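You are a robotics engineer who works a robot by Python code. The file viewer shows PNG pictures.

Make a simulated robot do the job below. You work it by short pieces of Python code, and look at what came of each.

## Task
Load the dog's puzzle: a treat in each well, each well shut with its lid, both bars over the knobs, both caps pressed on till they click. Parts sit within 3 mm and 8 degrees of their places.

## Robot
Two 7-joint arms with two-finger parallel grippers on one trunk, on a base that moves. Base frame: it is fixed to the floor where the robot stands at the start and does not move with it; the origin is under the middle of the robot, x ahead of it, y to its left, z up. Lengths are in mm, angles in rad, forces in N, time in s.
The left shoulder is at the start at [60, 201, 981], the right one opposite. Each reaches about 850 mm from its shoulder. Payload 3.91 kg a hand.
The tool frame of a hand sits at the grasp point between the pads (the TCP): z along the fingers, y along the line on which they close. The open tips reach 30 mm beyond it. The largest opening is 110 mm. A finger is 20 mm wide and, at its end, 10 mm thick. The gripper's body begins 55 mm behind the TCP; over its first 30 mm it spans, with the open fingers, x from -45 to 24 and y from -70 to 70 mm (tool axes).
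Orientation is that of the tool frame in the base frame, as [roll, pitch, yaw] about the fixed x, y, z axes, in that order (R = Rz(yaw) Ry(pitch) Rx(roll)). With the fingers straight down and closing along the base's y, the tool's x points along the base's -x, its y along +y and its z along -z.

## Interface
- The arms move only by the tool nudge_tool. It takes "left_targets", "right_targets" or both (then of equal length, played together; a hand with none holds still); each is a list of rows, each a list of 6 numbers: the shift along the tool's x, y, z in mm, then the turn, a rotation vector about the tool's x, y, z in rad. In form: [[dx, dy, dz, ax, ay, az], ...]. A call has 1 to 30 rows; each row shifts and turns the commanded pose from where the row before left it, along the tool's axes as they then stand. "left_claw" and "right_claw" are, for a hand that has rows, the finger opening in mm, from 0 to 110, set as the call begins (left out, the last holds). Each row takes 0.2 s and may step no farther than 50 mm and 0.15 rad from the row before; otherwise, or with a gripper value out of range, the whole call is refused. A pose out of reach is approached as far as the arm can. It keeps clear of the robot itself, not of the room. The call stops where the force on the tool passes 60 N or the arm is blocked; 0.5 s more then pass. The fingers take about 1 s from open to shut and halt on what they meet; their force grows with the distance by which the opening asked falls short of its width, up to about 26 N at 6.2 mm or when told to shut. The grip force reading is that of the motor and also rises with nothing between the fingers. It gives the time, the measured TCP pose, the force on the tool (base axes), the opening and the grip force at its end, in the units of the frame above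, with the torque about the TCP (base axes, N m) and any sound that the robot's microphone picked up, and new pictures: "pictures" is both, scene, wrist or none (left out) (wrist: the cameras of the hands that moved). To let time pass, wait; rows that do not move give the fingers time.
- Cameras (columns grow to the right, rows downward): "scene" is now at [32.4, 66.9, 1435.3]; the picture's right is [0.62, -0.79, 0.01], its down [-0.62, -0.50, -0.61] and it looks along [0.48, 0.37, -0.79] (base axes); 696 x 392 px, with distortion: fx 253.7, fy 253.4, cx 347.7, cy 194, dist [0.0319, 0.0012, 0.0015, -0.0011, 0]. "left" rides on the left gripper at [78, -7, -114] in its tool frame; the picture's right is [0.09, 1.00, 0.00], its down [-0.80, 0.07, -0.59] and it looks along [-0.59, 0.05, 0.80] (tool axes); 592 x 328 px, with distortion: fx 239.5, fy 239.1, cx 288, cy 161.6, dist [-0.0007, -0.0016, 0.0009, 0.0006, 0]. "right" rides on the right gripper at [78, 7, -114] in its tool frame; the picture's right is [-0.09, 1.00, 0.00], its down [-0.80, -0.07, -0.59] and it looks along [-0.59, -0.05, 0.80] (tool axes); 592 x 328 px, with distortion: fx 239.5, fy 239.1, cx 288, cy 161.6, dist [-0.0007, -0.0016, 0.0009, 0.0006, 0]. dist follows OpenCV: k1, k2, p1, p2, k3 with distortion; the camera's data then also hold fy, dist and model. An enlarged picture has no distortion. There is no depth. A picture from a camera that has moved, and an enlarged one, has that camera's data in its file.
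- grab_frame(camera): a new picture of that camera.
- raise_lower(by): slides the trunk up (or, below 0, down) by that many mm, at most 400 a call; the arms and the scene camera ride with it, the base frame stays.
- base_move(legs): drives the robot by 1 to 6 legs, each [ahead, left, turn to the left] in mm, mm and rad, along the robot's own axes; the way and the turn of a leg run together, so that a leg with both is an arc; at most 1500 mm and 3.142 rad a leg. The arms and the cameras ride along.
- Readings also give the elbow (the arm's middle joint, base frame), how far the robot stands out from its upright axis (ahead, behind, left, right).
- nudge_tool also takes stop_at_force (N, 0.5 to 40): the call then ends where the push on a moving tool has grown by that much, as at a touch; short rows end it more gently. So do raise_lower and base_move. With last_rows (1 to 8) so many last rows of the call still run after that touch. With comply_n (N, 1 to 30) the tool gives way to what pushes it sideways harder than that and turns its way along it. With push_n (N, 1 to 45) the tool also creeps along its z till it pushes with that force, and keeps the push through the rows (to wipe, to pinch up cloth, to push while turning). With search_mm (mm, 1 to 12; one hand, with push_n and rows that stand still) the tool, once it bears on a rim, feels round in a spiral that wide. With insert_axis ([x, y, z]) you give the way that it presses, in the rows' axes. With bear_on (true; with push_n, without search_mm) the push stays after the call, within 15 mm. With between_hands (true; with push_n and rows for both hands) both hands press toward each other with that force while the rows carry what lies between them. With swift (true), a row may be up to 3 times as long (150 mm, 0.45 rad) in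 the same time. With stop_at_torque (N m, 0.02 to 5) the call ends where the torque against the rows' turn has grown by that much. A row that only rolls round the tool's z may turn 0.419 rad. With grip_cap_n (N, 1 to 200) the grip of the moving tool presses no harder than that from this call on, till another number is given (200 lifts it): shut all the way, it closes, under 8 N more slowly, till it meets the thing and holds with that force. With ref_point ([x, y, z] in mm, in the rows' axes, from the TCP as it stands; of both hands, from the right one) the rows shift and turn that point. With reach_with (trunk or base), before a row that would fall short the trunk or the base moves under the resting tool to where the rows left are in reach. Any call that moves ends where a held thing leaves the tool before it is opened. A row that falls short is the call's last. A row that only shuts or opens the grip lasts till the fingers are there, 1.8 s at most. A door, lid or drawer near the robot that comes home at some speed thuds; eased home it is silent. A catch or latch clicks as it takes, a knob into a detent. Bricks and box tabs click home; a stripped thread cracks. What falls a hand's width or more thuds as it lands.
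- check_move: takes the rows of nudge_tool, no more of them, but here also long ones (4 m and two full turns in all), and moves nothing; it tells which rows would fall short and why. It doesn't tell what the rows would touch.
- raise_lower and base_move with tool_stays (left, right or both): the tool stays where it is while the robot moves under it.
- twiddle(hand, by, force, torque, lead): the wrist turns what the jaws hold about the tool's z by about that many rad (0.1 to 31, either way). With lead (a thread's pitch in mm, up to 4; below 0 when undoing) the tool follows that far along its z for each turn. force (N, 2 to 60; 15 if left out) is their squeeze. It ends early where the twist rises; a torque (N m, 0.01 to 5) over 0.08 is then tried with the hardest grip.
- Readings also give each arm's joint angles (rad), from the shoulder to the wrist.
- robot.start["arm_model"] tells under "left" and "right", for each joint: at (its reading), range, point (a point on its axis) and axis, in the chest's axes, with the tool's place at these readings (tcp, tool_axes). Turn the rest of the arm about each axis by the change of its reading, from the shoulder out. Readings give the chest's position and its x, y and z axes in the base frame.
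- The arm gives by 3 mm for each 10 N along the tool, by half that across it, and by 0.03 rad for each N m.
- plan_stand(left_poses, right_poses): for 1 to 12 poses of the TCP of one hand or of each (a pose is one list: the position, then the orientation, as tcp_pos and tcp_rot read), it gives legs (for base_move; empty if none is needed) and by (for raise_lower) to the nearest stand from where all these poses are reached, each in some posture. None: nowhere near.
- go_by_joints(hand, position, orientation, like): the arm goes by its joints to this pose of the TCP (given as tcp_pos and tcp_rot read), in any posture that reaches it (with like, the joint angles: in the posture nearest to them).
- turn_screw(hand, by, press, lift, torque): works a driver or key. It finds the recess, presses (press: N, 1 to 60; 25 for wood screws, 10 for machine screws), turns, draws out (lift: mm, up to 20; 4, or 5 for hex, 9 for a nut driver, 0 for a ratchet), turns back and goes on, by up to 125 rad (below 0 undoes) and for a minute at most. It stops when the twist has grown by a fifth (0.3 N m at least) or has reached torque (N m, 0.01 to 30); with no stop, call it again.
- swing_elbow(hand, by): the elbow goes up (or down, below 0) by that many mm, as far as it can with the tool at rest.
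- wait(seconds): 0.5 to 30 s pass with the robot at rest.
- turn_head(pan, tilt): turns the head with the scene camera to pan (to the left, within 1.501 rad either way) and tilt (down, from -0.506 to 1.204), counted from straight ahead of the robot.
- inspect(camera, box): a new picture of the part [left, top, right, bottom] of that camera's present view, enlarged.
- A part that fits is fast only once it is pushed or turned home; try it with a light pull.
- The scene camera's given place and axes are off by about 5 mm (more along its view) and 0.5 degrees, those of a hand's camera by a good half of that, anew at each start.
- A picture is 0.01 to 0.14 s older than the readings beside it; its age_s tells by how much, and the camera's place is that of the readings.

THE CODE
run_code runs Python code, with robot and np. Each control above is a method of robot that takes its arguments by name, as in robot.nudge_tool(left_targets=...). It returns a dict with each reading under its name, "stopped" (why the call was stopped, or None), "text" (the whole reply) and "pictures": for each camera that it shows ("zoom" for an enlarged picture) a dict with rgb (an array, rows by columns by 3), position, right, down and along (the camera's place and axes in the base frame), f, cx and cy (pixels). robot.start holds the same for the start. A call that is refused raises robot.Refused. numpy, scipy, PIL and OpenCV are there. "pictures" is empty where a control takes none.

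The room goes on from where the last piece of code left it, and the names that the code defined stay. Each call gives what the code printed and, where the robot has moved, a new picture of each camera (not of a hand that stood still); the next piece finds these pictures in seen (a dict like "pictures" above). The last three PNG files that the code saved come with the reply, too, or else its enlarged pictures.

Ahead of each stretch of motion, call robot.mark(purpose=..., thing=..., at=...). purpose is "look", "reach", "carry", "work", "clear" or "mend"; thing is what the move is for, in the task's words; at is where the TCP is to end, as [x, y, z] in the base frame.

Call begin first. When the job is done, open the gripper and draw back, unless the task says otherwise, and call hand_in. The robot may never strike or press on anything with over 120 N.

Request:
begin()

```text
The code runs in /workdir/runs/start0.
t: 0.0
left_tcp_pos: [322.3, 346.4, 1115.7]
left_tcp_rot: [3.14, -0.001, 3.141]
left_contact_force: [-0.5, -0.4, -0.8]
left_ft_torque: [0.0, -0.05, 0.02]
left_finger_gap: 109.9
left_grasp_force: 0.0
left_joint angles: [0.098, -0.152, 0.073, 1.618, -0.354, 1.658, -0.058]
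left_elbow: [8.9, 309.2, 1294.9]
right_tcp_pos: [433.2, -296.1, 1100.3]
right_tcp_rot: [-3.14, 0.0, -3.142]
right_contact_force: [-0.3, -0.2, 0.5]
right_ft_torque: [-0.01, 0.0, 0.0]
right_finger_gap: 110.1
right_grasp_force: 0.0
right_joint angles: [-0.141, 0.18, -0.154, 1.374, -0.311, 1.585, -0.014]
right_elbow: [121.0, -307.1, 1295.9]
trunk travel left (down, up): [-425.0, 165.0]
robot x, y, heading: [1.0, -1.2, -0.0]
stands out: [478.0, 287.0, 417.0, 365.0]
chest position: [1.5, 13.5, 982.2]
chest axes: [[1.0, 0.0, -0.0011], [0.0, 0.9999, -0.0133], [0.0011, 0.0133, 0.9999]]
head pan, tilt: [0.667, 0.908]
at 0 s; pictures: scene, right, left
```

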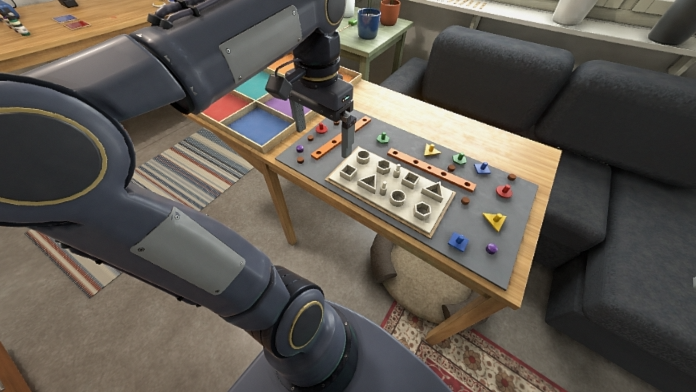

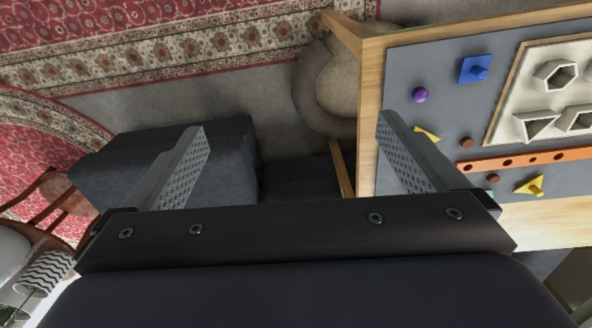

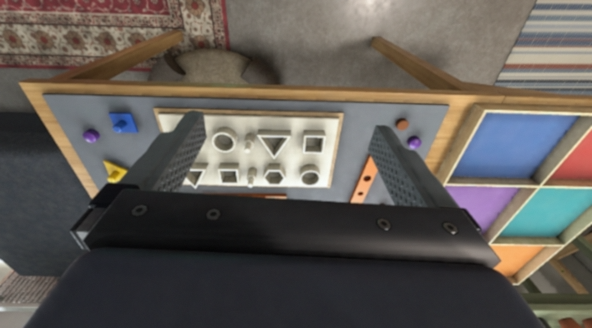

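```python
import numpy as np, cv2, json
from PIL import Image
print(robot.start.keys())
for k,p in robot.start['pictures'].items():
    print(k,{a:(b if a!='rgb' else b.shape) for a,b in p.items()})
print(robot.start['arm_model'])
r=robot.inspect(camera='scene',box=[260,90,560,300])
print(r['text']); 
z=r['pictures']['zoom']; print({a:(b if a!='rgb' else b.shape) for a,b in z.items()})
```

```text
dict_keys(['stopped', 'text', 't', 'left_tcp_pos', 'left_tcp_rot', 'left_contact_force', 'left_ft_torque', 'left_finger_gap', 'left_grasp_force', 'left_joint angles', 'left_elbow', 'right_tcp_pos', 'right_tcp_rot', 'right_contact_force', 'right_ft_torque', 'right_finger_gap', 'right_grasp_force', 'right_joint angles', 'right_elbow', 'trunk travel left (down, up)', 'robot x, y, heading', 'stands out', 'chest position', 'chest axes', 'head pan, tilt', 'pictures', 'arm_model'])
scene {'position': array([  32.4,   66.9, 1435.3]), 'right': array([ 0.6187, -0.7856,  0.0098]), 'down': array([-0.6193, -0.4954, -0.6091]), 'along': array([ 0.4833,  0.3708, -0.793 ]), 'f': 253.7, 'cx': 347.7, 'cy': 194.0, 'fy': 253.4, 'dist': array([ 0.0319,  0.0012,  0.0015, -0.0011,  0.    ]), 'model': 'radial', 'age_s': 0.047, 'rgb': (392, 696, 3)}
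right {'position': array([ 356. , -287.2, 1215. ]), 'right': array([ 0.0904,  0.9959, -0.0016]), 'down': array([ 0.8007, -0.0717,  0.5947]), 'along': array([ 0.5921, -0.055 , -0.804 ]), 'f': 239.5, 'cx': 288.0, 'cy': 161.6, 'fy': 239.1, 'dist': array([-0.0007, -0.0016,  0.0009,  0.0006,  0.    ]), 'model': 'radial', 'age_s': 0.036, 'rgb': (328, 592, 3)}
left {'position': array([ 241.5,  338.6, 1230.3]), 'right': array([-8.750e-02,  9.962e-01,  1.000e-04]), 'down': array([0.8006, 0.0703, 0.595 ]), 'along': array([ 0.5927,  0.0522, -0.8037]), 'f': 239.5, 'cx': 288.0, 'cy': 161.6, 'fy': 239.1, 'dist': array([-0.0007, -0.0016,  0.0009,  0.0006,  0.    ]), 'model': 'radial', 'age_s': 0.021, 'rgb': (328, 592, 3)}
{'left': {'at': [0.09721, -0.15132, 0.074, 1.61722, -0.35413, 1.65841, -0.05812], 'range': [[-2.25147, 2.25147], [-1.46608, 2.05949], [-2.56563, 2.56563], [0.03491, 2.6529], [-2.86234, 2.86234], [-2.00713, 2.00713], [-3.00197, 3.00197]], 'point': [[59.1, 135.2, -151.0], [58.9, 188.3, 0.9], [43.6, 220.1, 96.0], [7.9, 294.1, 317.8], [107.1, 299.6, 327.0], [318.1, 311.5, 346.5], [318.3, 313.4, 276.5]], 'axis': [[-0.001, 0.3304, 0.9439], [-0.0967, 0.9394, -0.3289], [0.151, -0.3128, -0.9378], [-0.0237, 0.9472, -0.3198], [-0.9942, -0.0559, -0.0919], [-0.0586, 0.9979, 0.027], [-0.0028, -0.0273, 0.9996]], 'slides': [False, False, False, False, False, False, False], 'tcp': [318.6, 317.1, 141.6], 'tool_axes': [[-1.0, -0.0004, -0.0028], [-0.0005, 0.9996, 0.0273], [0.0028, 0.0273, -0.9996]]}, 'right': {'at': [-0.1419, 0.17907, -0.15429, 1.37445, -0.31137, 1.58424, -0.01484], 'range': [[-2.25147, 2.25147], [-1.46608, 2.05949], [-2.56563, 2.56563], [0.03491, 2.6529], [-2.86234, 2.86234], [-2.00713, 2.00713], [-3.00197, 3.00197]], 'point': [[59.1, -157.2, -154.9], [58.9, -214.4, -4.5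], [76.7, -247.5, 89.7], [118.2, -324.7, 309.5], [218.0, -326.2, 311.1], [430.1, -329.5, 314.5], [430.3, -327.8, 244.5]], 'axis': [[0.001, 0.3554, -0.9347], [-0.1418, 0.9253, 0.3517], [0.1753, -0.3262, 0.9289], [0.0095, 0.944, 0.3297], [0.9998, -0.0156, 0.0159], [0.0152, 0.9996, 0.0246], [0.0028, 0.0245, -0.9997]], 'slides': [False, False, False, False, False, False, False], 'tcp': [430.7, -324.5, 109.5], 'tool_axes': [[-1.0, 0.0005, -0.0027], [0.0005, 0.9997, 0.0245], [0.0028, 0.0245, -0.9997]]}}
1.86 times; it has an f, cx and cy of its own
{'position': array([  32.4,   66.9, 1435.3]), 'right': array([ 0.6187, -0.7856,  0.0098]), 'down': array([-0.6193, -0.4954, -0.6091]), 'along': array([ 0.4833,  0.3708, -0.793 ]), 'f': 473.1, 'cx': 235.0, 'cy': 193.2, 'age_s': 0.047, 'rgb': (390, 696, 3)}
at 0 s; pictures: 002_zoom.png
```

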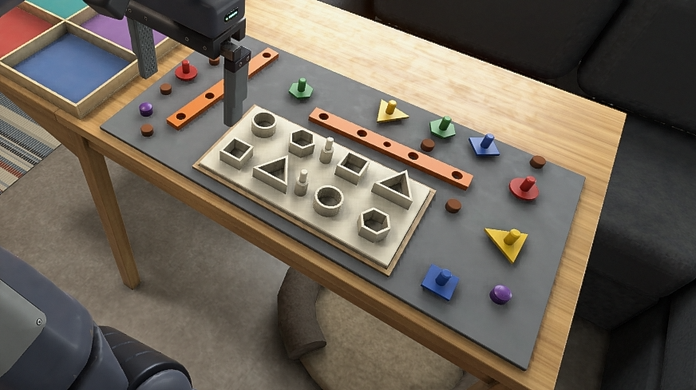

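```python
Z={}
def zoom(cam,box,name=None):
    r=robot.inspect(camera=cam,box=box); z=r['pictures']['zoom']
    if name: Z[name]=z
    return z
def save(z,fn):
    Image.fromarray(z['rgb'] if isinstance(z,dict) else z).save(fn)
z=zoom('scene',[320,140,460,240],'board');save(z,'a.png');print(z['rgb'].shape,z['f'])
z=zoom('scene',[270,100,400,180],'leftp');save(z,'b.png');print(z['rgb'].shape,z['f'])
z=zoom('scene',[410,130,540,215],'farp');save(z,'c.png');print(z['rgb'].shape,z['f'])
```

```text
(390, 696, 3) 988.2
(390, 696, 3) 1237.5
(390, 696, 3) 1164.0
at 0 s; pictures: a.png, b.png, c.png
```

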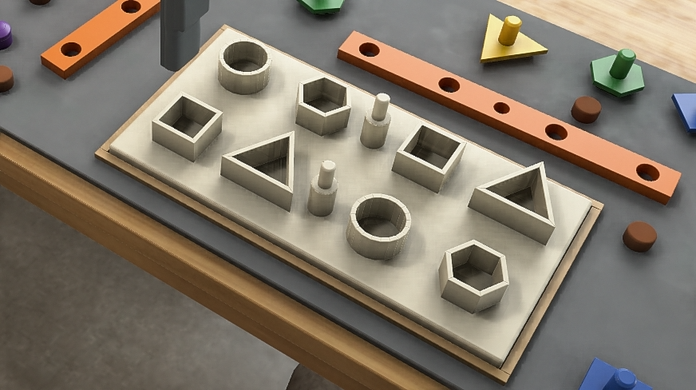

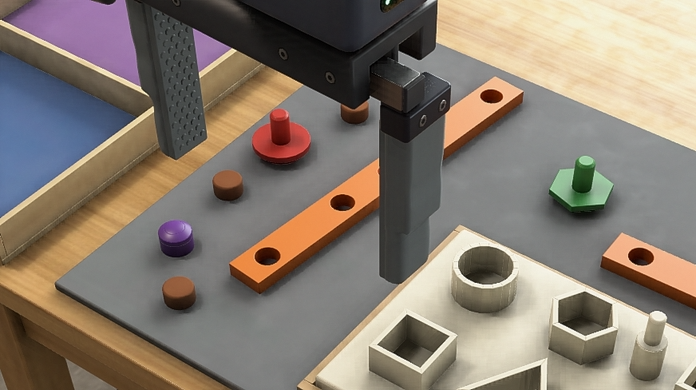

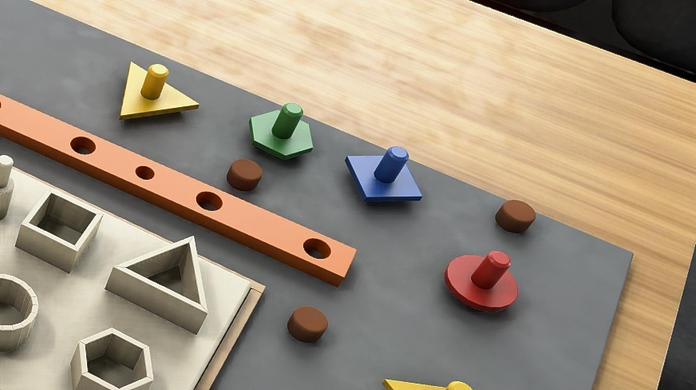

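```python
z=zoom('scene',[430,190,540,275],'rightp');save(z,'a.png');print(z['rgb'].shape,z['f'])
z=zoom('left',[140,90,360,210],'lboard');save(z,'b.png');print(z['rgb'].shape,z['f'])
z=zoom('right',[380,20,592,220],'rboard');save(z,'c.png');print(z['rgb'].shape,z['f'])
```

```text
(390, 696, 3) 1167.4
(328, 592, 3) 643.4
(328, 592, 3) 389.5
at 0 s; pictures: a.png, b.png, c.png
```

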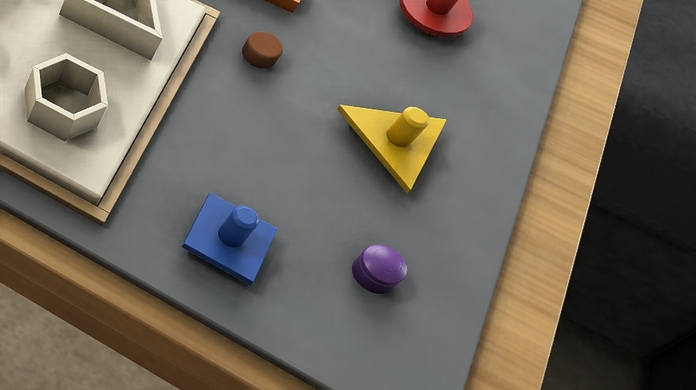

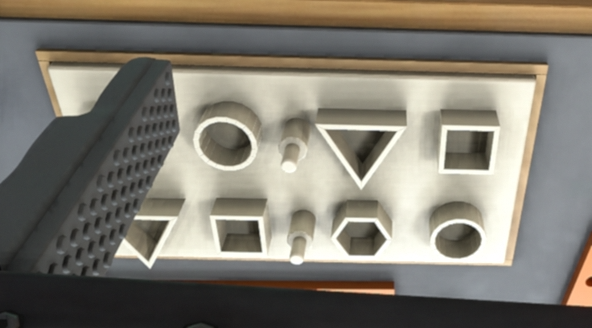

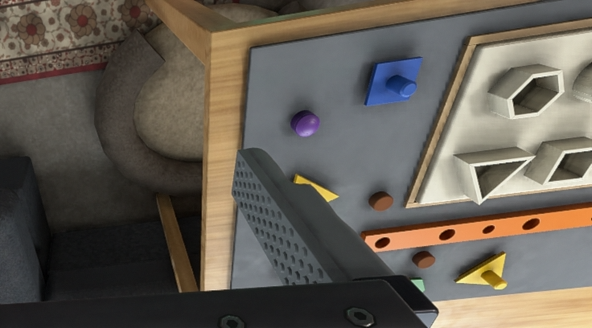

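```python
def ray(p,u,v):
    u=np.asarray(u,float);v=np.asarray(v,float)
    if 'dist' in p:
        K=np.array([[p['f'],0,p['cx']],[0,p['fy'],p['cy']],[0,0,1]])
        q=cv2.undistortPoints(np.array([[[u,v]]],float),K,np.array(p['dist']))[0,0]
    else: q=np.array([(u-p['cx'])/p['f'],(v-p['cy'])/p['f']])
    d=q[0]*p['right']+q[1]*p['down']+p['along']
    return np.array(p['position'],float),d/np.linalg.norm(d)
def onz(p,u,v,z):
    o,d=ray(p,u,v); return o+d*(z-o[2])/d[2]
def tri(obs):
    A=np.zeros((3,3));b=np.zeros(3);R=[]
    for p,u,v in obs:
        o,d=ray(p,u,v);M=np.eye(3)-np.outer(d,d);A+=M;b+=M@o;R.append((o,M))
    X=np.linalg.solve(A,b)
    return X,[round(float(np.linalg.norm(M@(X-o))),1) for o,M in R]
def proj(p,X):
    X=np.atleast_2d(np.asarray(X,float))-p['position']
    c=np.stack([X@p['right'],X@p['down'],X@p['along']],1)
    if 'dist' in p:
        K=np.array([[p['f'],0,p['cx']],[0,p['fy'],p['cy']],[0,0,1]])
        return cv2.projectPoints(c,np.zeros(3),np.zeros(3),K,np.array(p['dist']))[0][:,0]
    return c[:,:2]/c[:,2:]*p['f']+[p['cx'],p['cy']]
def big(z,s=2,crop=None):
    im=z['rgb'] if isinstance(z,dict) else z
    if crop: im=im[crop[1]:crop[3],crop[0]:crop[2]]
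    return cv2.resize(im,None,fx=s,fy=s,interpolation=cv2.INTER_CUBIC)
z=zoom('scene',[322,142,432,204],'s1');save(big(z),'a.png');print(z['f'])
z=zoom('left',[250,105,350,190],'l1');save(big(z),'b.png');print(z['f'])
z=zoom('right',[490,30,592,150],'r1');save(big(z),'c.png');print(z['f'])
```

```text
1593.1
922.9
647.6
at 0 s; pictures: a.png, b.png, c.png
```

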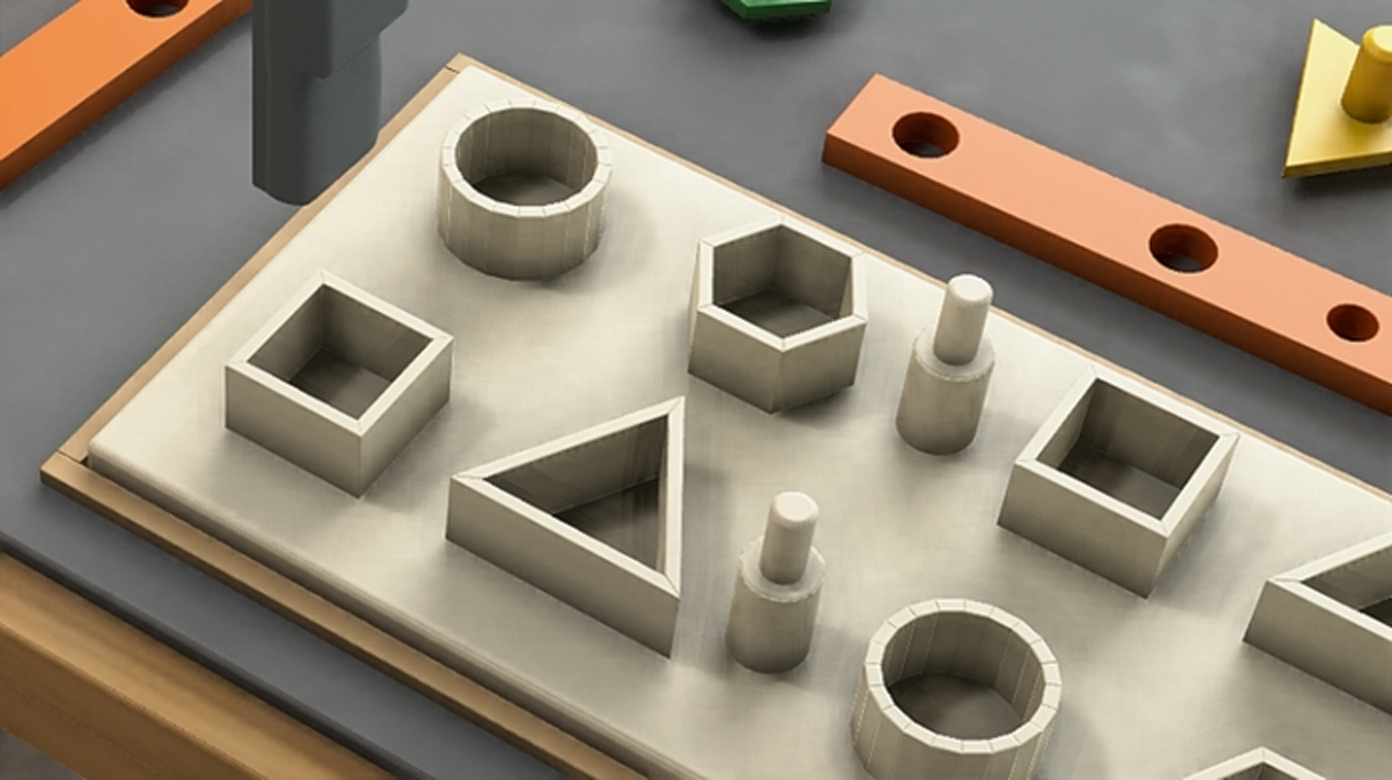

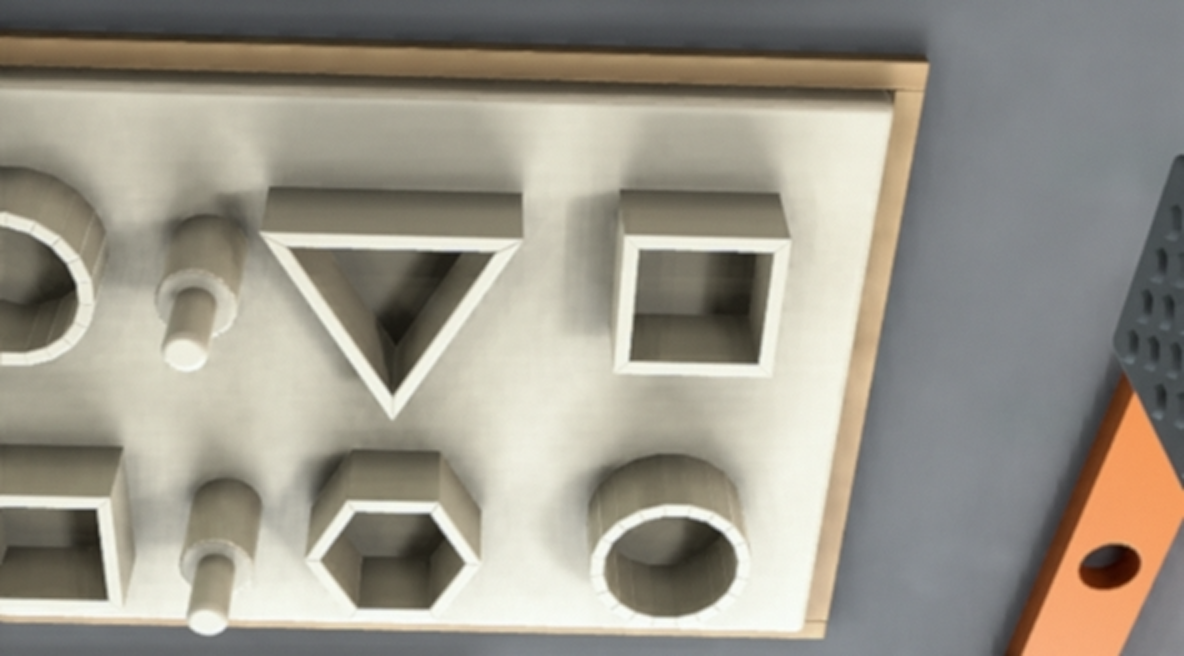

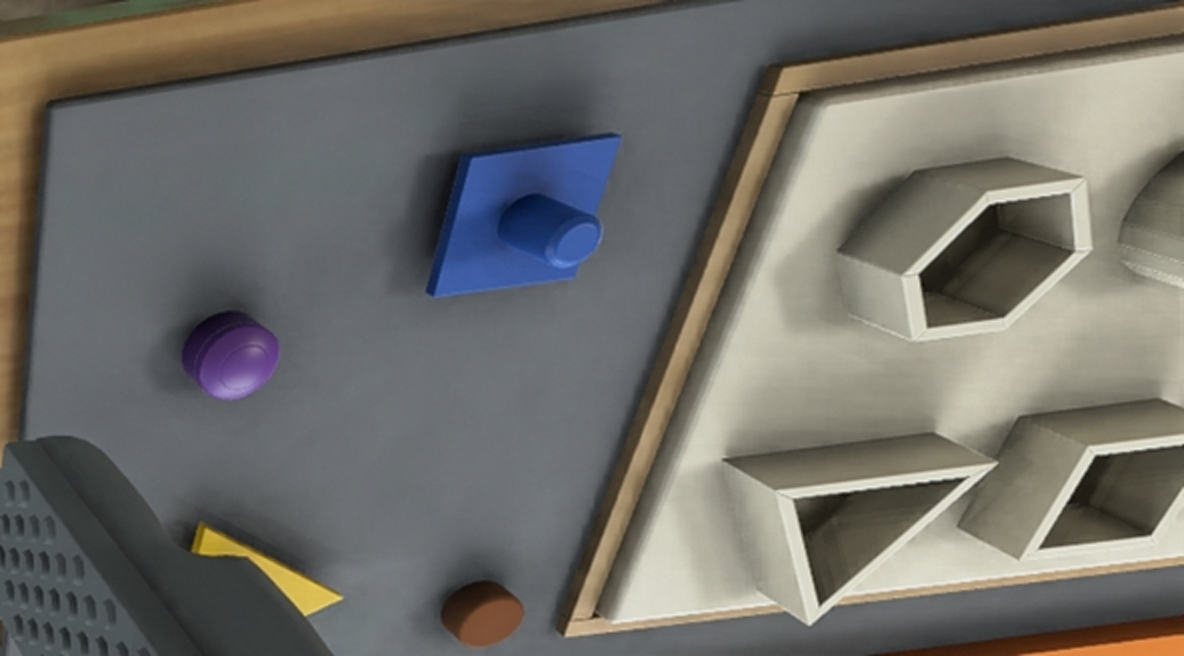

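```python
def B(name,U,V,s=2): return (Z[name],(U-(s-1)/2)/s,(V-(s-1)/2)/s)
pairs={
'sqA near-left':[('s1',224,364),('l1',790,238)],
'sqA near-right':[('s1',361,434),('l1',624,236)],
'sqA far-right':[('s1',453,337),('l1',613,374)],
'sqA far-left':[('s1',324,272),('l1',771,377)],
'triA nl':[('s1',451,477),('l1',523,239)],
'triA nr':[('s1',679,597),('l1',260,233)],
'triA apex':[('s1',684,396),('l1',393,420)],
'postN top':[('s1',793,507),('l1',185,356)],
'postF top':[('s1',968,290),('l1',207,620)],
'sqA nl bottom':[('s1',225,426),('l1',779,193)],
'sqA nr bottom':[('s1',359,496),('l1',621,190)],
'frame nl top':[('s1',41,466),('l1',926,92)],
'frame nl bot':[('s1',42,484),('l1',929,60)],
}
for k,v in pairs.items():
    X,e=tri([B(*a) for a in v]);print(k,X.round(1),e)
z=zoom('scene',[372,172,472,240],'s2');save(big(z),'a.png');print(z['f'])
z=zoom('left',[175,105,275,195],'l2');save(big(z),'b.png');print(z['f'])
```

```text
sqA near-left [469.1 434.3 821.2] [4.1, 4.1]
sqA near-right [473.  392.1 820.1] [3.9, 3.9]
sqA far-right [514.8 394.2 821. ] [4.0, 4.0]
sqA far-left [514.6 437.4 817.5] [3.8, 3.8]
triA nl [477.7 366.7 817.5] [3.8, 3.8]
triA nr [482.3 299.2 816.7] [3.8, 3.8]
triA apex [537.4 336.  818.3] [3.6, 3.6]
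postN top [503.  283.3 844.3] [3.8, 3.8]
postF top [590.5 288.  846.3] [3.3, 3.3]
sqA nl bottom [470.1 435.  795.5] [4.3, 4.3]
sqA nr bottom [474.3 393.1 793.5] [4.0, 4.0]
frame nl top [443.  474.2 777.3] [7.6, 7.6]
frame nl bot [439.7 474.3 770.2] [5.0, 5.0]
1452.7
870.7
at 0 s; pictures: a.png, b.png
```

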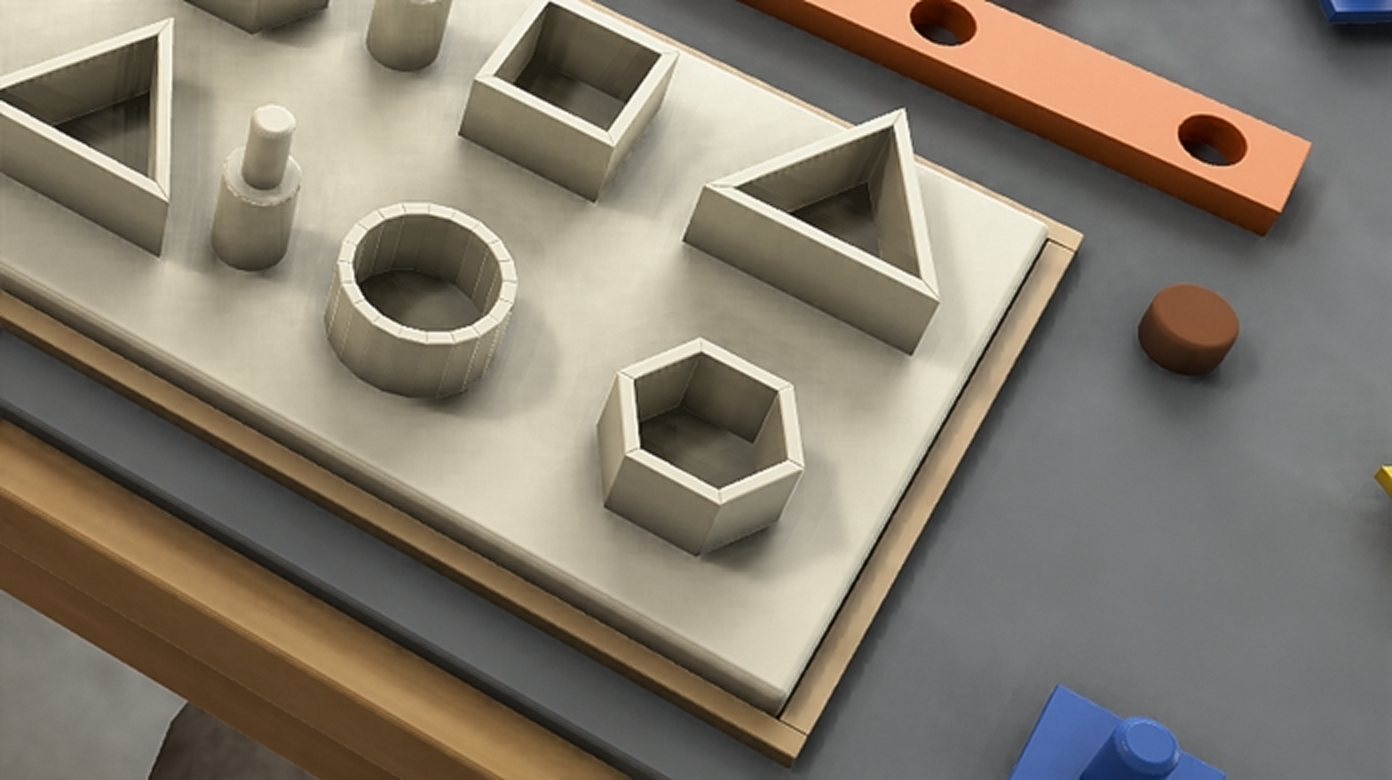

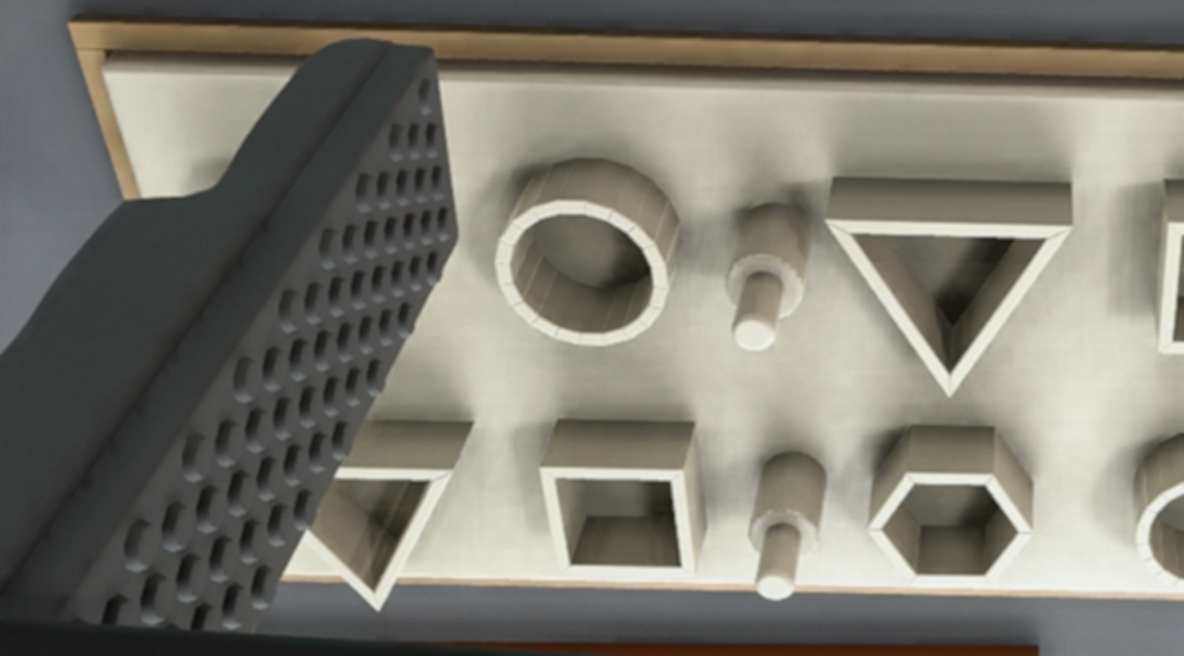

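```python
pairs.pop('frame nl top')
pairs.update({
'sqB nl':[('s1',1015,463),('s2',475,77),('l2',683,471),('l1',110,497)],
'sqB nr':[('s1',1167,537),('s2',613,146),('l2',540,468),('r1',1088,447)],
'sqB fr':[('s1',1240,434),('s2',678,53),('l2',558,574),('r1',1028,556)],
'sqB nr bot':[('s2',597,200),('l2',556,419),('r1',1021,417)],
'triB nl':[('s2',706,184),('l2',454,470),('r1',997,463)],
'triB nr':[('s2',940,301),('r1',778,492)],
'triB apex':[('s2',904,108),('l2',378,611),('r1',809,626)],
'triB nl bot':[('s2',683,240),('l2',473,422),('r1',935,433)],
'triB nr bot':[('s2',912,353),('r1',723,460)],
'hexN nl':[('s2',625,454),('r1',1083,178)],
'hexN nr':[('s2',720,503),('r1',986,194)],
'hexN r':[('s2',804,467),('r1',903,276)],
'hexN fr':[('s2',793,385),('r1',916,339)],
'hexN fl':[('s2',701,338),('r1',1005,329)],
'hexN l':[('s2',617,373),('r1',1091,251)],
'frame nr bot':[('s2',791,768),('l2',70,19),('r1',767,68)],
'hexF nl':[('s1',698,312),('l1',439,502)],
'hexF nr':[('s1',783,349),('l1',346,501)],
'hexF r':[('s1',867,320),('l1',306,561)],
'hexF l':[('s1',699,242),('l1',479,564)],
})
for k,v in pairs.items():
    X,e=tri([B(*a) for a in v]);print(k,X.round(1),e)
from scipy.optimize import least_squares
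from scipy.spatial.transform import Rotation as Rot
def adj(p,c):
    q=dict(p);R=Rot.from_rotvec(c[3:]).as_matrix()
    q['position']=p['position']+c[:3]
    for k in('right','down','along'):q[k]=R@p[k]
    return q
keys=list(pairs);X0=np.array([tri([B(*a) for a in pairs[k]])[0] for k in keys])
sig={'s':(4,0.006),'l':(2,0.0035),'r':(2,0.0035)}
groups=[[k for k in keys if 'bot' not in k and 'post' not in k],[k for k in keys if 'bot' in k and 'frame' not in k]]
def res(x):
    C={c:x[6*i:6*i+6] for i,c in enumerate('slr')};X=x[18:].reshape(-1,3);o=[]
    for k,P in zip(keys,X):
        for a in pairs[k]:
            p,u,v=B(*a);o+=list((proj(adj(p,C[a[0][0]]),P)[0]-[u,v])/0.7)
    for c in C:o+=list(C[c][:3]/sig[c][0])+list(C[c][3:]/sig[c][1])
    for g in groups:
        zz=X[[keys.index(k) for k in g],2];o+=list((zz-zz.mean())/0.2)
    return np.array(o)
s=least_squares(res,np.r_[np.zeros(18),X0.ravel()],x_scale='jac')
C0={c:s.x[6*i:6*i+6] for i,c in enumerate('slr')}
print(s.cost,len(s.fun));print({c:v.round(4) for c,v in C0.items()})
P0=dict(zip(keys,s.x[18:].reshape(-1,3)))
for k in keys:print(k,P0[k].round(1))
cov=np.linalg.inv(s.jac.T@s.jac);print(np.sqrt(np.diag(cov))[:24].round(4))
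```

```text
sqA near-left [469.1 434.3 821.2] [4.1, 4.1]
sqA near-right [473.  392.1 820.1] [3.9, 3.9]
sqA far-right [514.8 394.2 821. ] [4.0, 4.0]
sqA far-left [514.6 437.4 817.5] [3.8, 3.8]
triA nl [477.7 366.7 817.5] [3.8, 3.8]
triA nr [482.3 299.2 816.7] [3.8, 3.8]
triA apex [537.4 336.  818.3] [3.6, 3.6]
postN top [503.  283.3 844.3] [3.8, 3.8]
postF top [590.5 288.  846.3] [3.3, 3.3]
sqA nl bottom [470.1 435.  795.5] [4.3, 4.3]
sqA nr bottom [474.3 393.1 793.5] [4.0, 4.0]
frame nl bot [439.7 474.3 770.2] [5.0, 5.0]
sqB nl [572.9 257.1 817. ] [3.7, 3.2, 3.7, 3.2]
sqB nr [580.6 214.7 811.9] [4.2, 4.2, 3.7, 5.3]
sqB fr [621.3 216.8 814.1] [3.9, 4.4, 3.6, 4.9]
sqB nr bot [580.9 213.6 789.5] [5.4, 2.0, 4.1]
triB nl [585.  187.6 813. ] [5.2, 1.8, 3.9]
triB nr [590.5 121.3 809.9] [4.9, 4.9]
triB apex [645.8 156.6 813.3] [6.0, 2.0, 4.5]
triB nl bot [584.3 187.5 789.2] [5.9, 2.2, 4.4]
triB nr bot [590.8 121.7 784.6] [4.6, 4.6]
hexN nl [493.4 164.1 808. ] [4.1, 4.1]
hexN nr [495.3 137.5 808.4] [4.3, 4.3]
hexN r [518.4 125.6 809. ] [4.2, 4.2]
hexN fr [539.4 139.6 809.8] [4.1, 4.1]
hexN fl [538.6 166.1 809.3] [4.3, 4.3]
hexN l [515.3 178.4 808.6] [4.7, 4.7]
frame nr bot [462.3  86.7 774.6] [6.5, 3.3, 3.8]
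hexF nl [564.9 350.4 818.3] [3.7, 3.7]
hexF nr [565.3 324.1 820.8] [3.3, 3.3]
hexF r [589.6 313.3 819.2] [3.4, 3.4]
hexF l [583.3 363.2 822.4] [3.7, 3.7]
36.63833302814357 196
{'s': array([ 4.8699e+00, -1.9039e+00, -1.5217e+00, -1.7000e-03, -5.6000e-03,
        2.7000e-03]), 'l': array([-0.8879,  0.8023,  0.9937,  0.002 ,  0.    ,  0.0019]), 'r': array([-0.3297, -0.3262, -0.6132, -0.0021,  0.0046, -0.0034])}
sqA near-left [478.5 438.2 811.9]
sqA near-right [481.8 394.8 811.9]
sqA far-right [525.1 397.3 811.9]
sqA far-left [522.5 440.1 811.8]
triA nl [485.  368.1 811.9]
triA nr [489.3 299.6 811.9]
triA apex [546.4 337.4 811.9]
postN top [510.8 283.6 839.1]
postF top [601.1 288.8 839.6]
sqA nl bottom [478.4 438.2 787.6]
sqA nr bottom [481.5 394.9 787.6]
frame nl bot [445.6 476.5 765.6]
sqB nl [581.6 257.3 811.8]
sqB nr [584.6 213.8 811.7]
sqB fr [626.6 216.6 812.2]
sqB nr bot [584.3 213.3 787.6]
triB nl [588.2 187.1 811.8]
triB nr [592.1 118.6 811.9]
triB apex [649.4 156.2 811.8]
triB nl bot [587.6 187.  787.6]
triB nr bot [592.  118.6 787.6]
hexN nl [494.7 160.1 811.8]
hexN nr [496.7 134.  811.9]
hexN r [519.9 122.4 811.9]
hexN fr [541.2 136.7 812. ]
hexN fl [540.1 162.8 811.9]
hexN l [516.6 174.6 811.8]
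frame nr bot [464.6  85.8 774.1]
hexF nl [574.4 352.1 811.8]
hexF nr [576.8 325.9 811.9]
hexF r [600.5 314.6 811.9]
hexF l [596.6 366.3 811.9]
[2.1510e+00 2.5413e+00 2.2802e+00 2.9000e-03 2.7000e-03 2.6000e-03
 1.5938e+00 1.9017e+00 1.6184e+00 2.8000e-03 2.6000e-03 2.6000e-03
 1.6385e+00 1.9061e+00 1.7119e+00 2.6000e-03 2.6000e-03 2.5000e-03
 2.2612e+00 2.7879e+00 2.8932e+00 2.2340e+00 2.5759e+00 2.8918e+00]
at 0 s; pictures: none, as the robot has not moved
```

```python
z=zoom('scene',[272,108,372,172],'s3');save(big(z),'a.png');print(z['f'])
z=zoom('scene',[365,120,475,182],'s4');save(big(z),'b.png');print(z['f'])
z=zoom('scene',[440,150,540,212],'s5');save(big(z),'c.png');print(z['f'])
```

```text
1545.3
1593.1
1597.2
at 0 s; pictures: a.png, b.png, c.png
```

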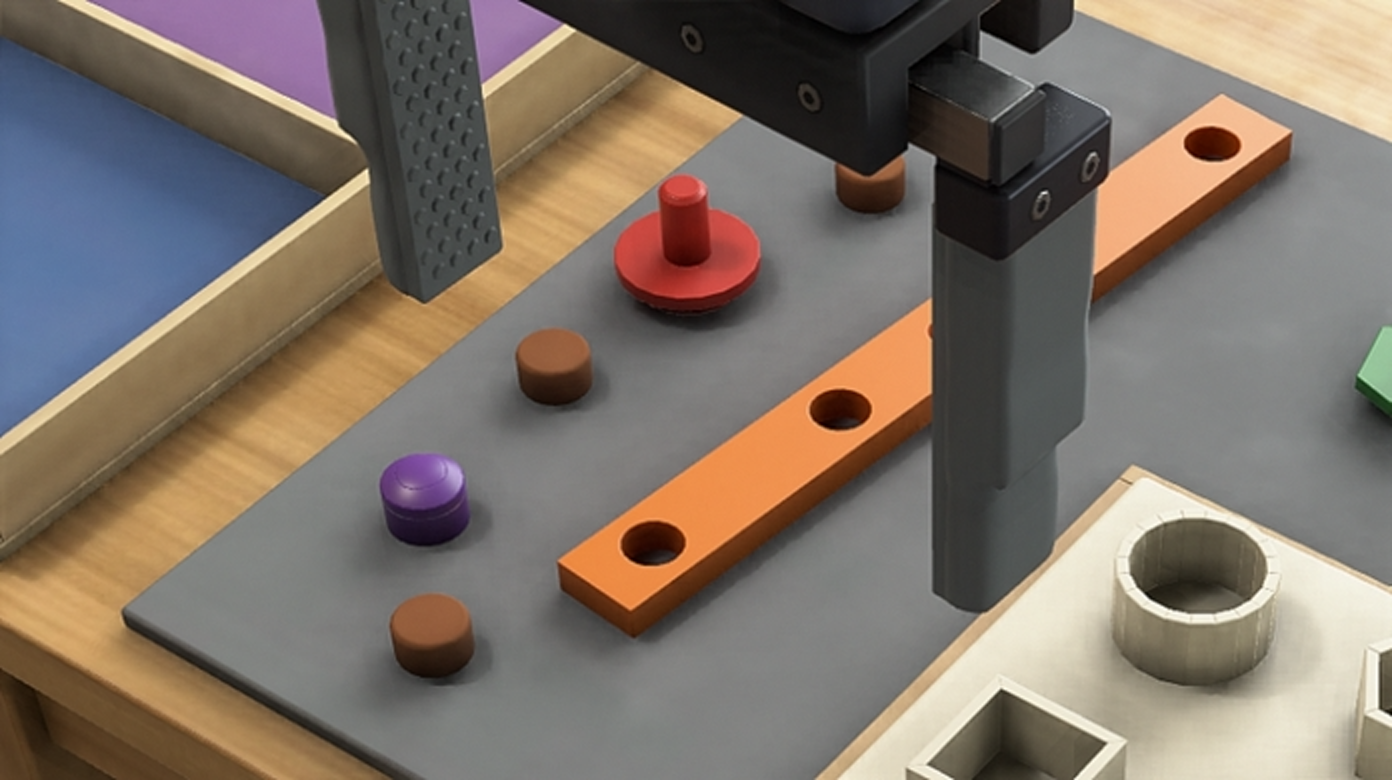

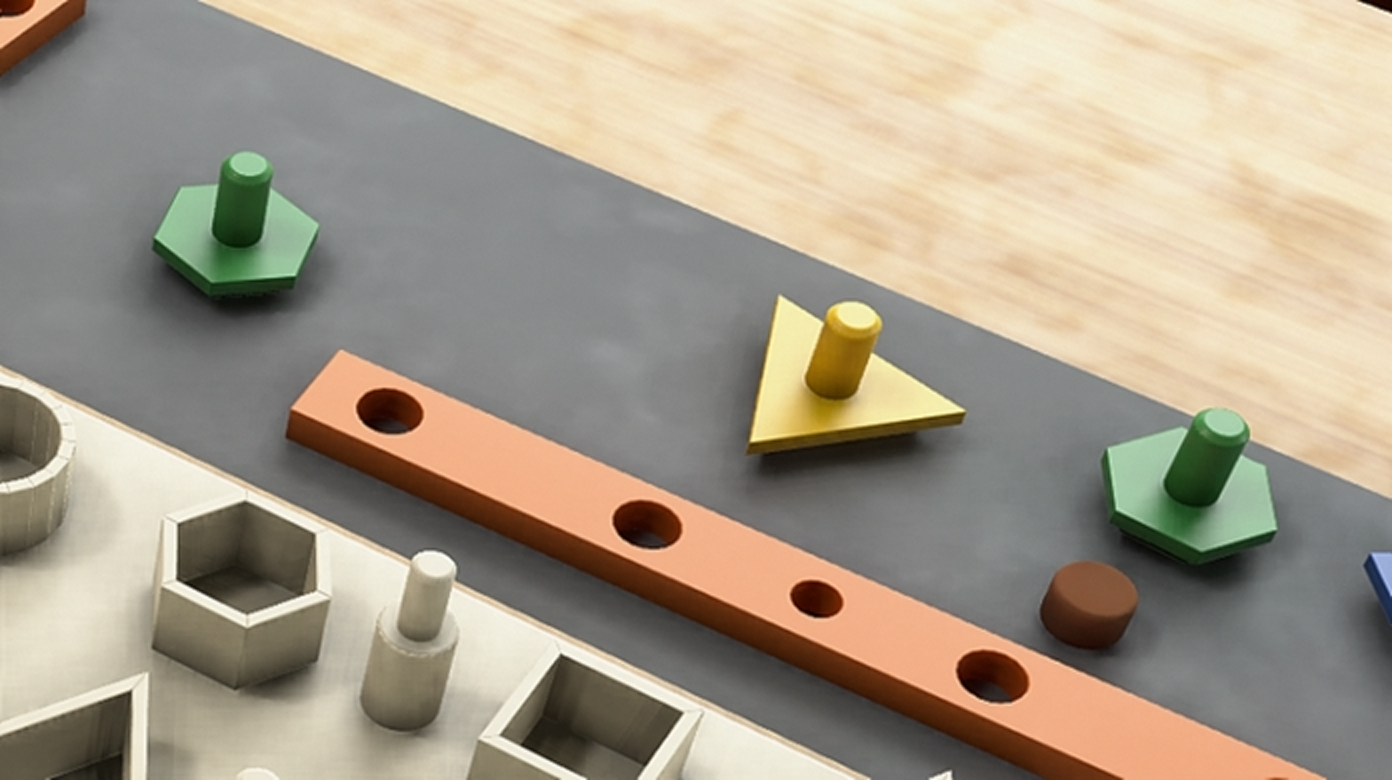

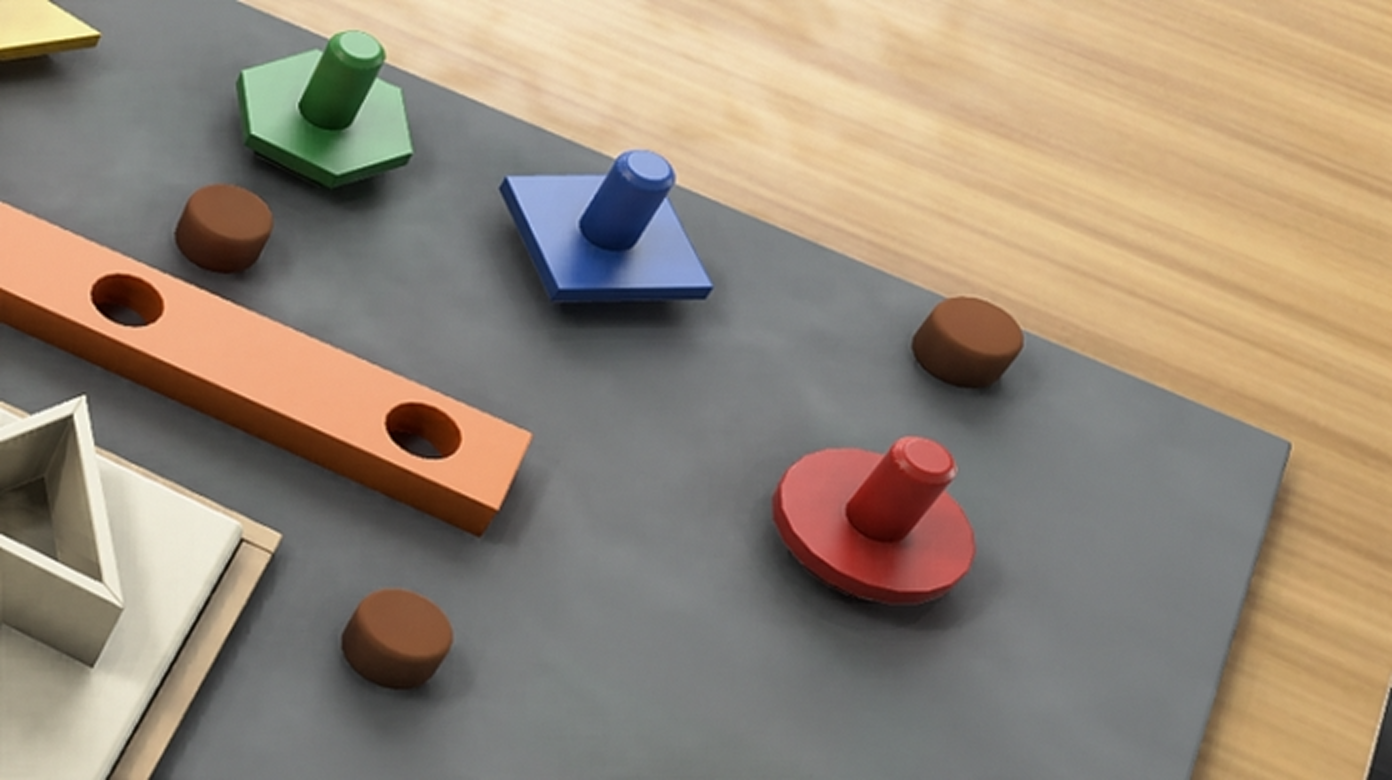

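```python
z=zoom('scene',[435,200,535,262],'s6');save(big(z),'a.png');print(z['f'])
z=zoom('left',[345,105,455,210],'l3');save(big(z),'b.png');print(z['f'])
z=zoom('left',[65,100,165,190],'l4');save(big(z),'c.png');print(z['f'])
```

```text
1597.2
746.6
868.3
at 0 s; pictures: a.png, b.png, c.png
```

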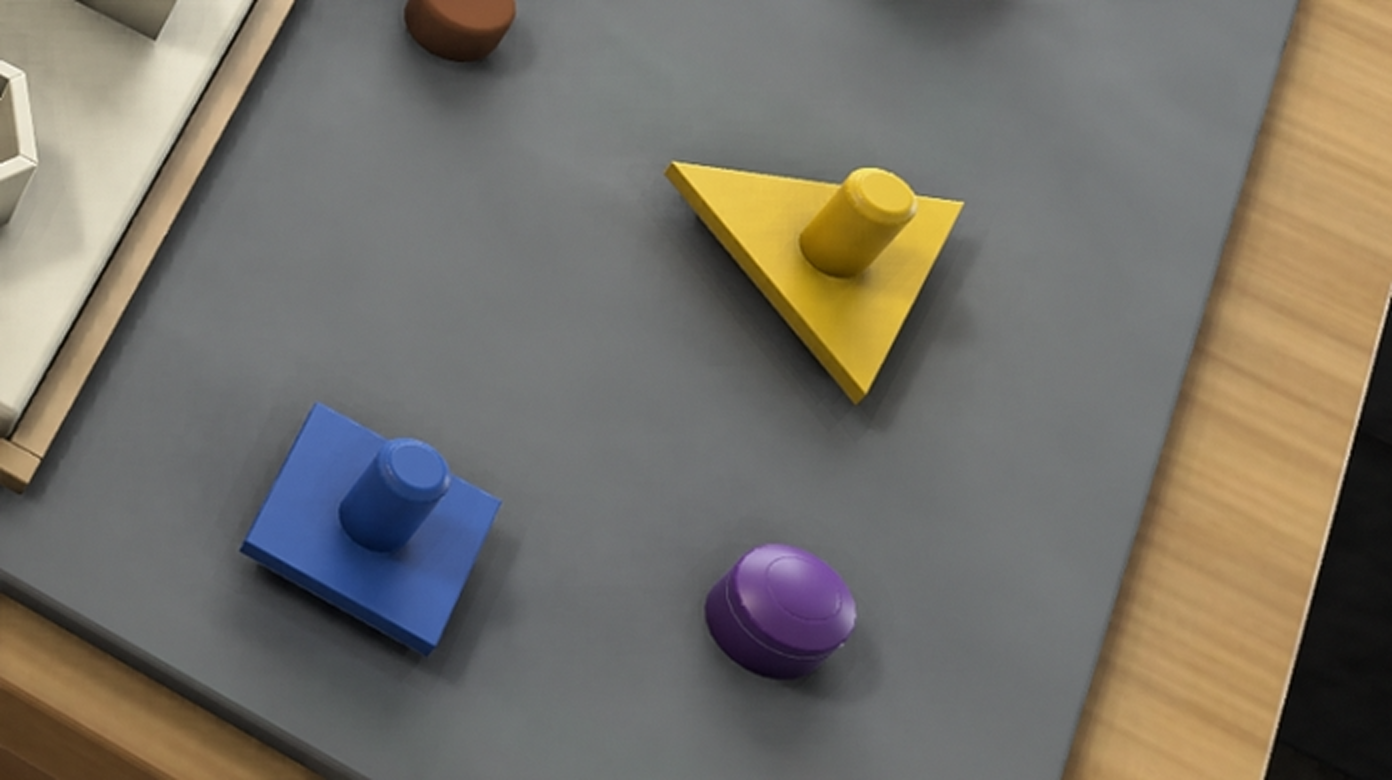

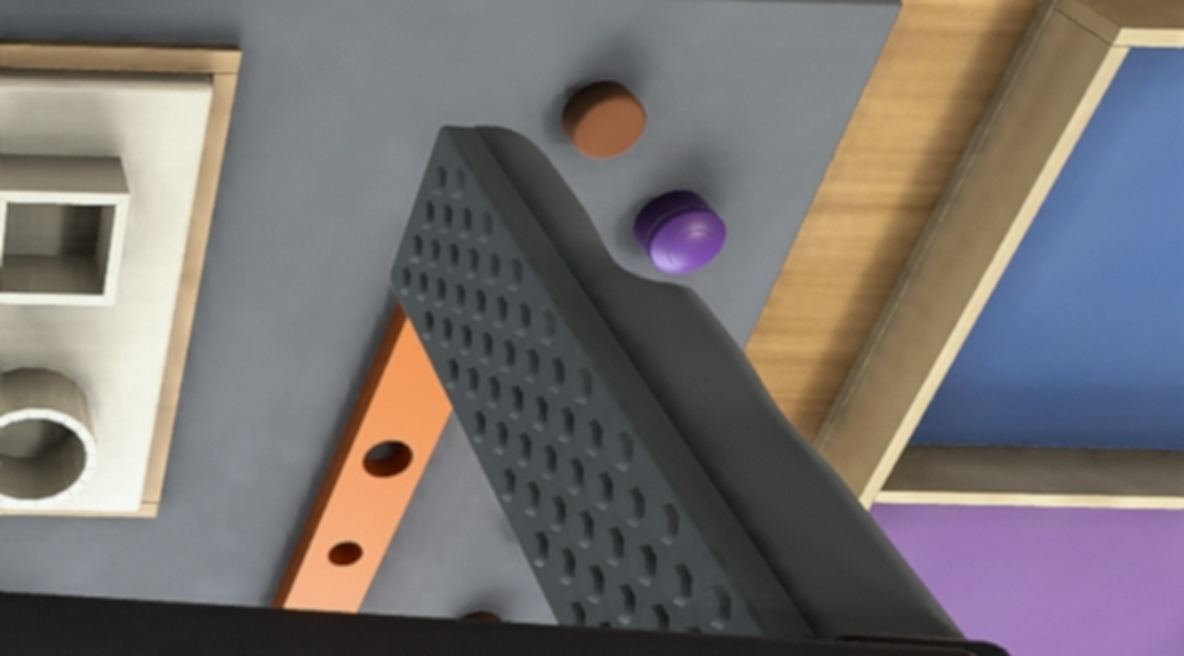

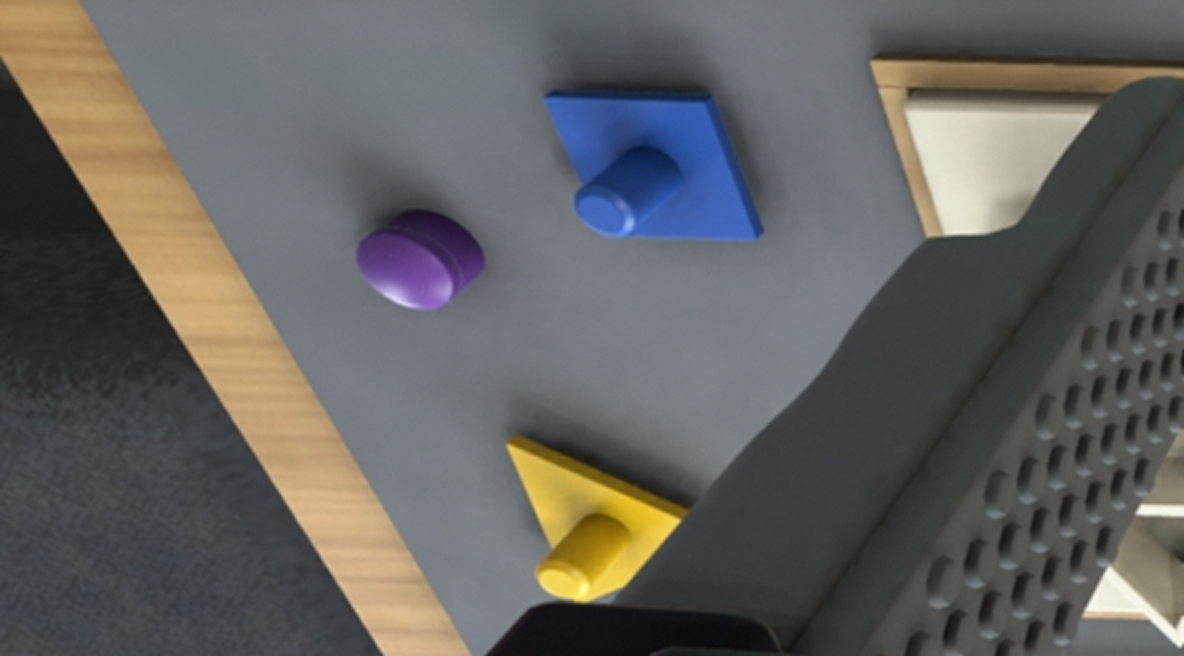

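```python
def BA(name,U,V,s=2):
    p,u,v=B(name,U,V,s);return adj(p,C0[name[0]]),u,v
t2={
'blue nl top':[('s6',246,541),('l4',712,97),('r1',621,138)],
'blue nr top':[('s6',433,645),('l4',545,97),('r1',465,157)],
'blue fr top':[('s6',501,502),('r1',435,297)],
'blue fl top':[('s6',317,403),('l4',756,240)],
'blue nl bot':[('s6',240,551),('l4',715,92)],
'blue knob':[('s6',414,464),('l4',602,213),('r1',578,242)],
'yel knob':[('s6',882,192),('l4',561,581)],
'yel n':[('s6',865,394),('l4',507,444),('r1',206,525)],
'yel l':[('s6',675,161),('r1',343,598)],
'capR top':[('s6',803,586),('r1',244,369)],
'treat R':[('s5',405,619),('r1',492,619)],
'treat L1':[('s3',431,617),('l3',610,126)],
'capL':[('s3',423,470),('l3',692,247)],
'barL h2':[('s3',840,409),('l3',389,460)],
'mat nr':[('r1',50,104),('scene_dummy',0,0)],
'mat nl':[('s3',123,611),('l3',901,4)],
}
t2.pop('mat nr')
for k,v in t2.items():
    X,e=tri([BA(*a) for a in v]);print(k,X.round(1),e)
```

```text
blue nl top [478.4  41.8 783.1] [1.3, 1.5, 0.7]
blue nr top [480.8  -3.  783.3] [0.9, 0.1, 0.9]
blue fr top [ 5.235e+02 -3.000e-01  7.855e+02] [0.0, 0.0]
blue fl top [521.8  43.1 784.4] [0.0, 0.0]
blue nl bot [478.5  40.7 778.4] [0.7, 0.7]
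blue knob [500.7  20.8 810.5] [0.6, 0.3, 0.3]
yel knob [638.2 -36.1 811.1] [0.2, 0.2]
yel n [604.1 -56.2 784.8] [0.4, 0.6, 0.9]
yel l [640.2   2.5 784.9] [0.3, 0.3]
capR top [540.5 -60.4 791.8] [0.4, 0.4]
treat R [655.7  62.6 785.5] [1.1, 1.1]
treat L1 [449.9 594.9 793.5] [0.0, 0.0]
capL [490.1 637.5 798.3] [0.0, 0.0]
barL h2 [602.2 567.2 786.4] [0.5, 0.5]
mat nl [409.6 689.3 768. ] [0.8, 0.8]
at 0 s; pictures: none, as the robot has not moved
```

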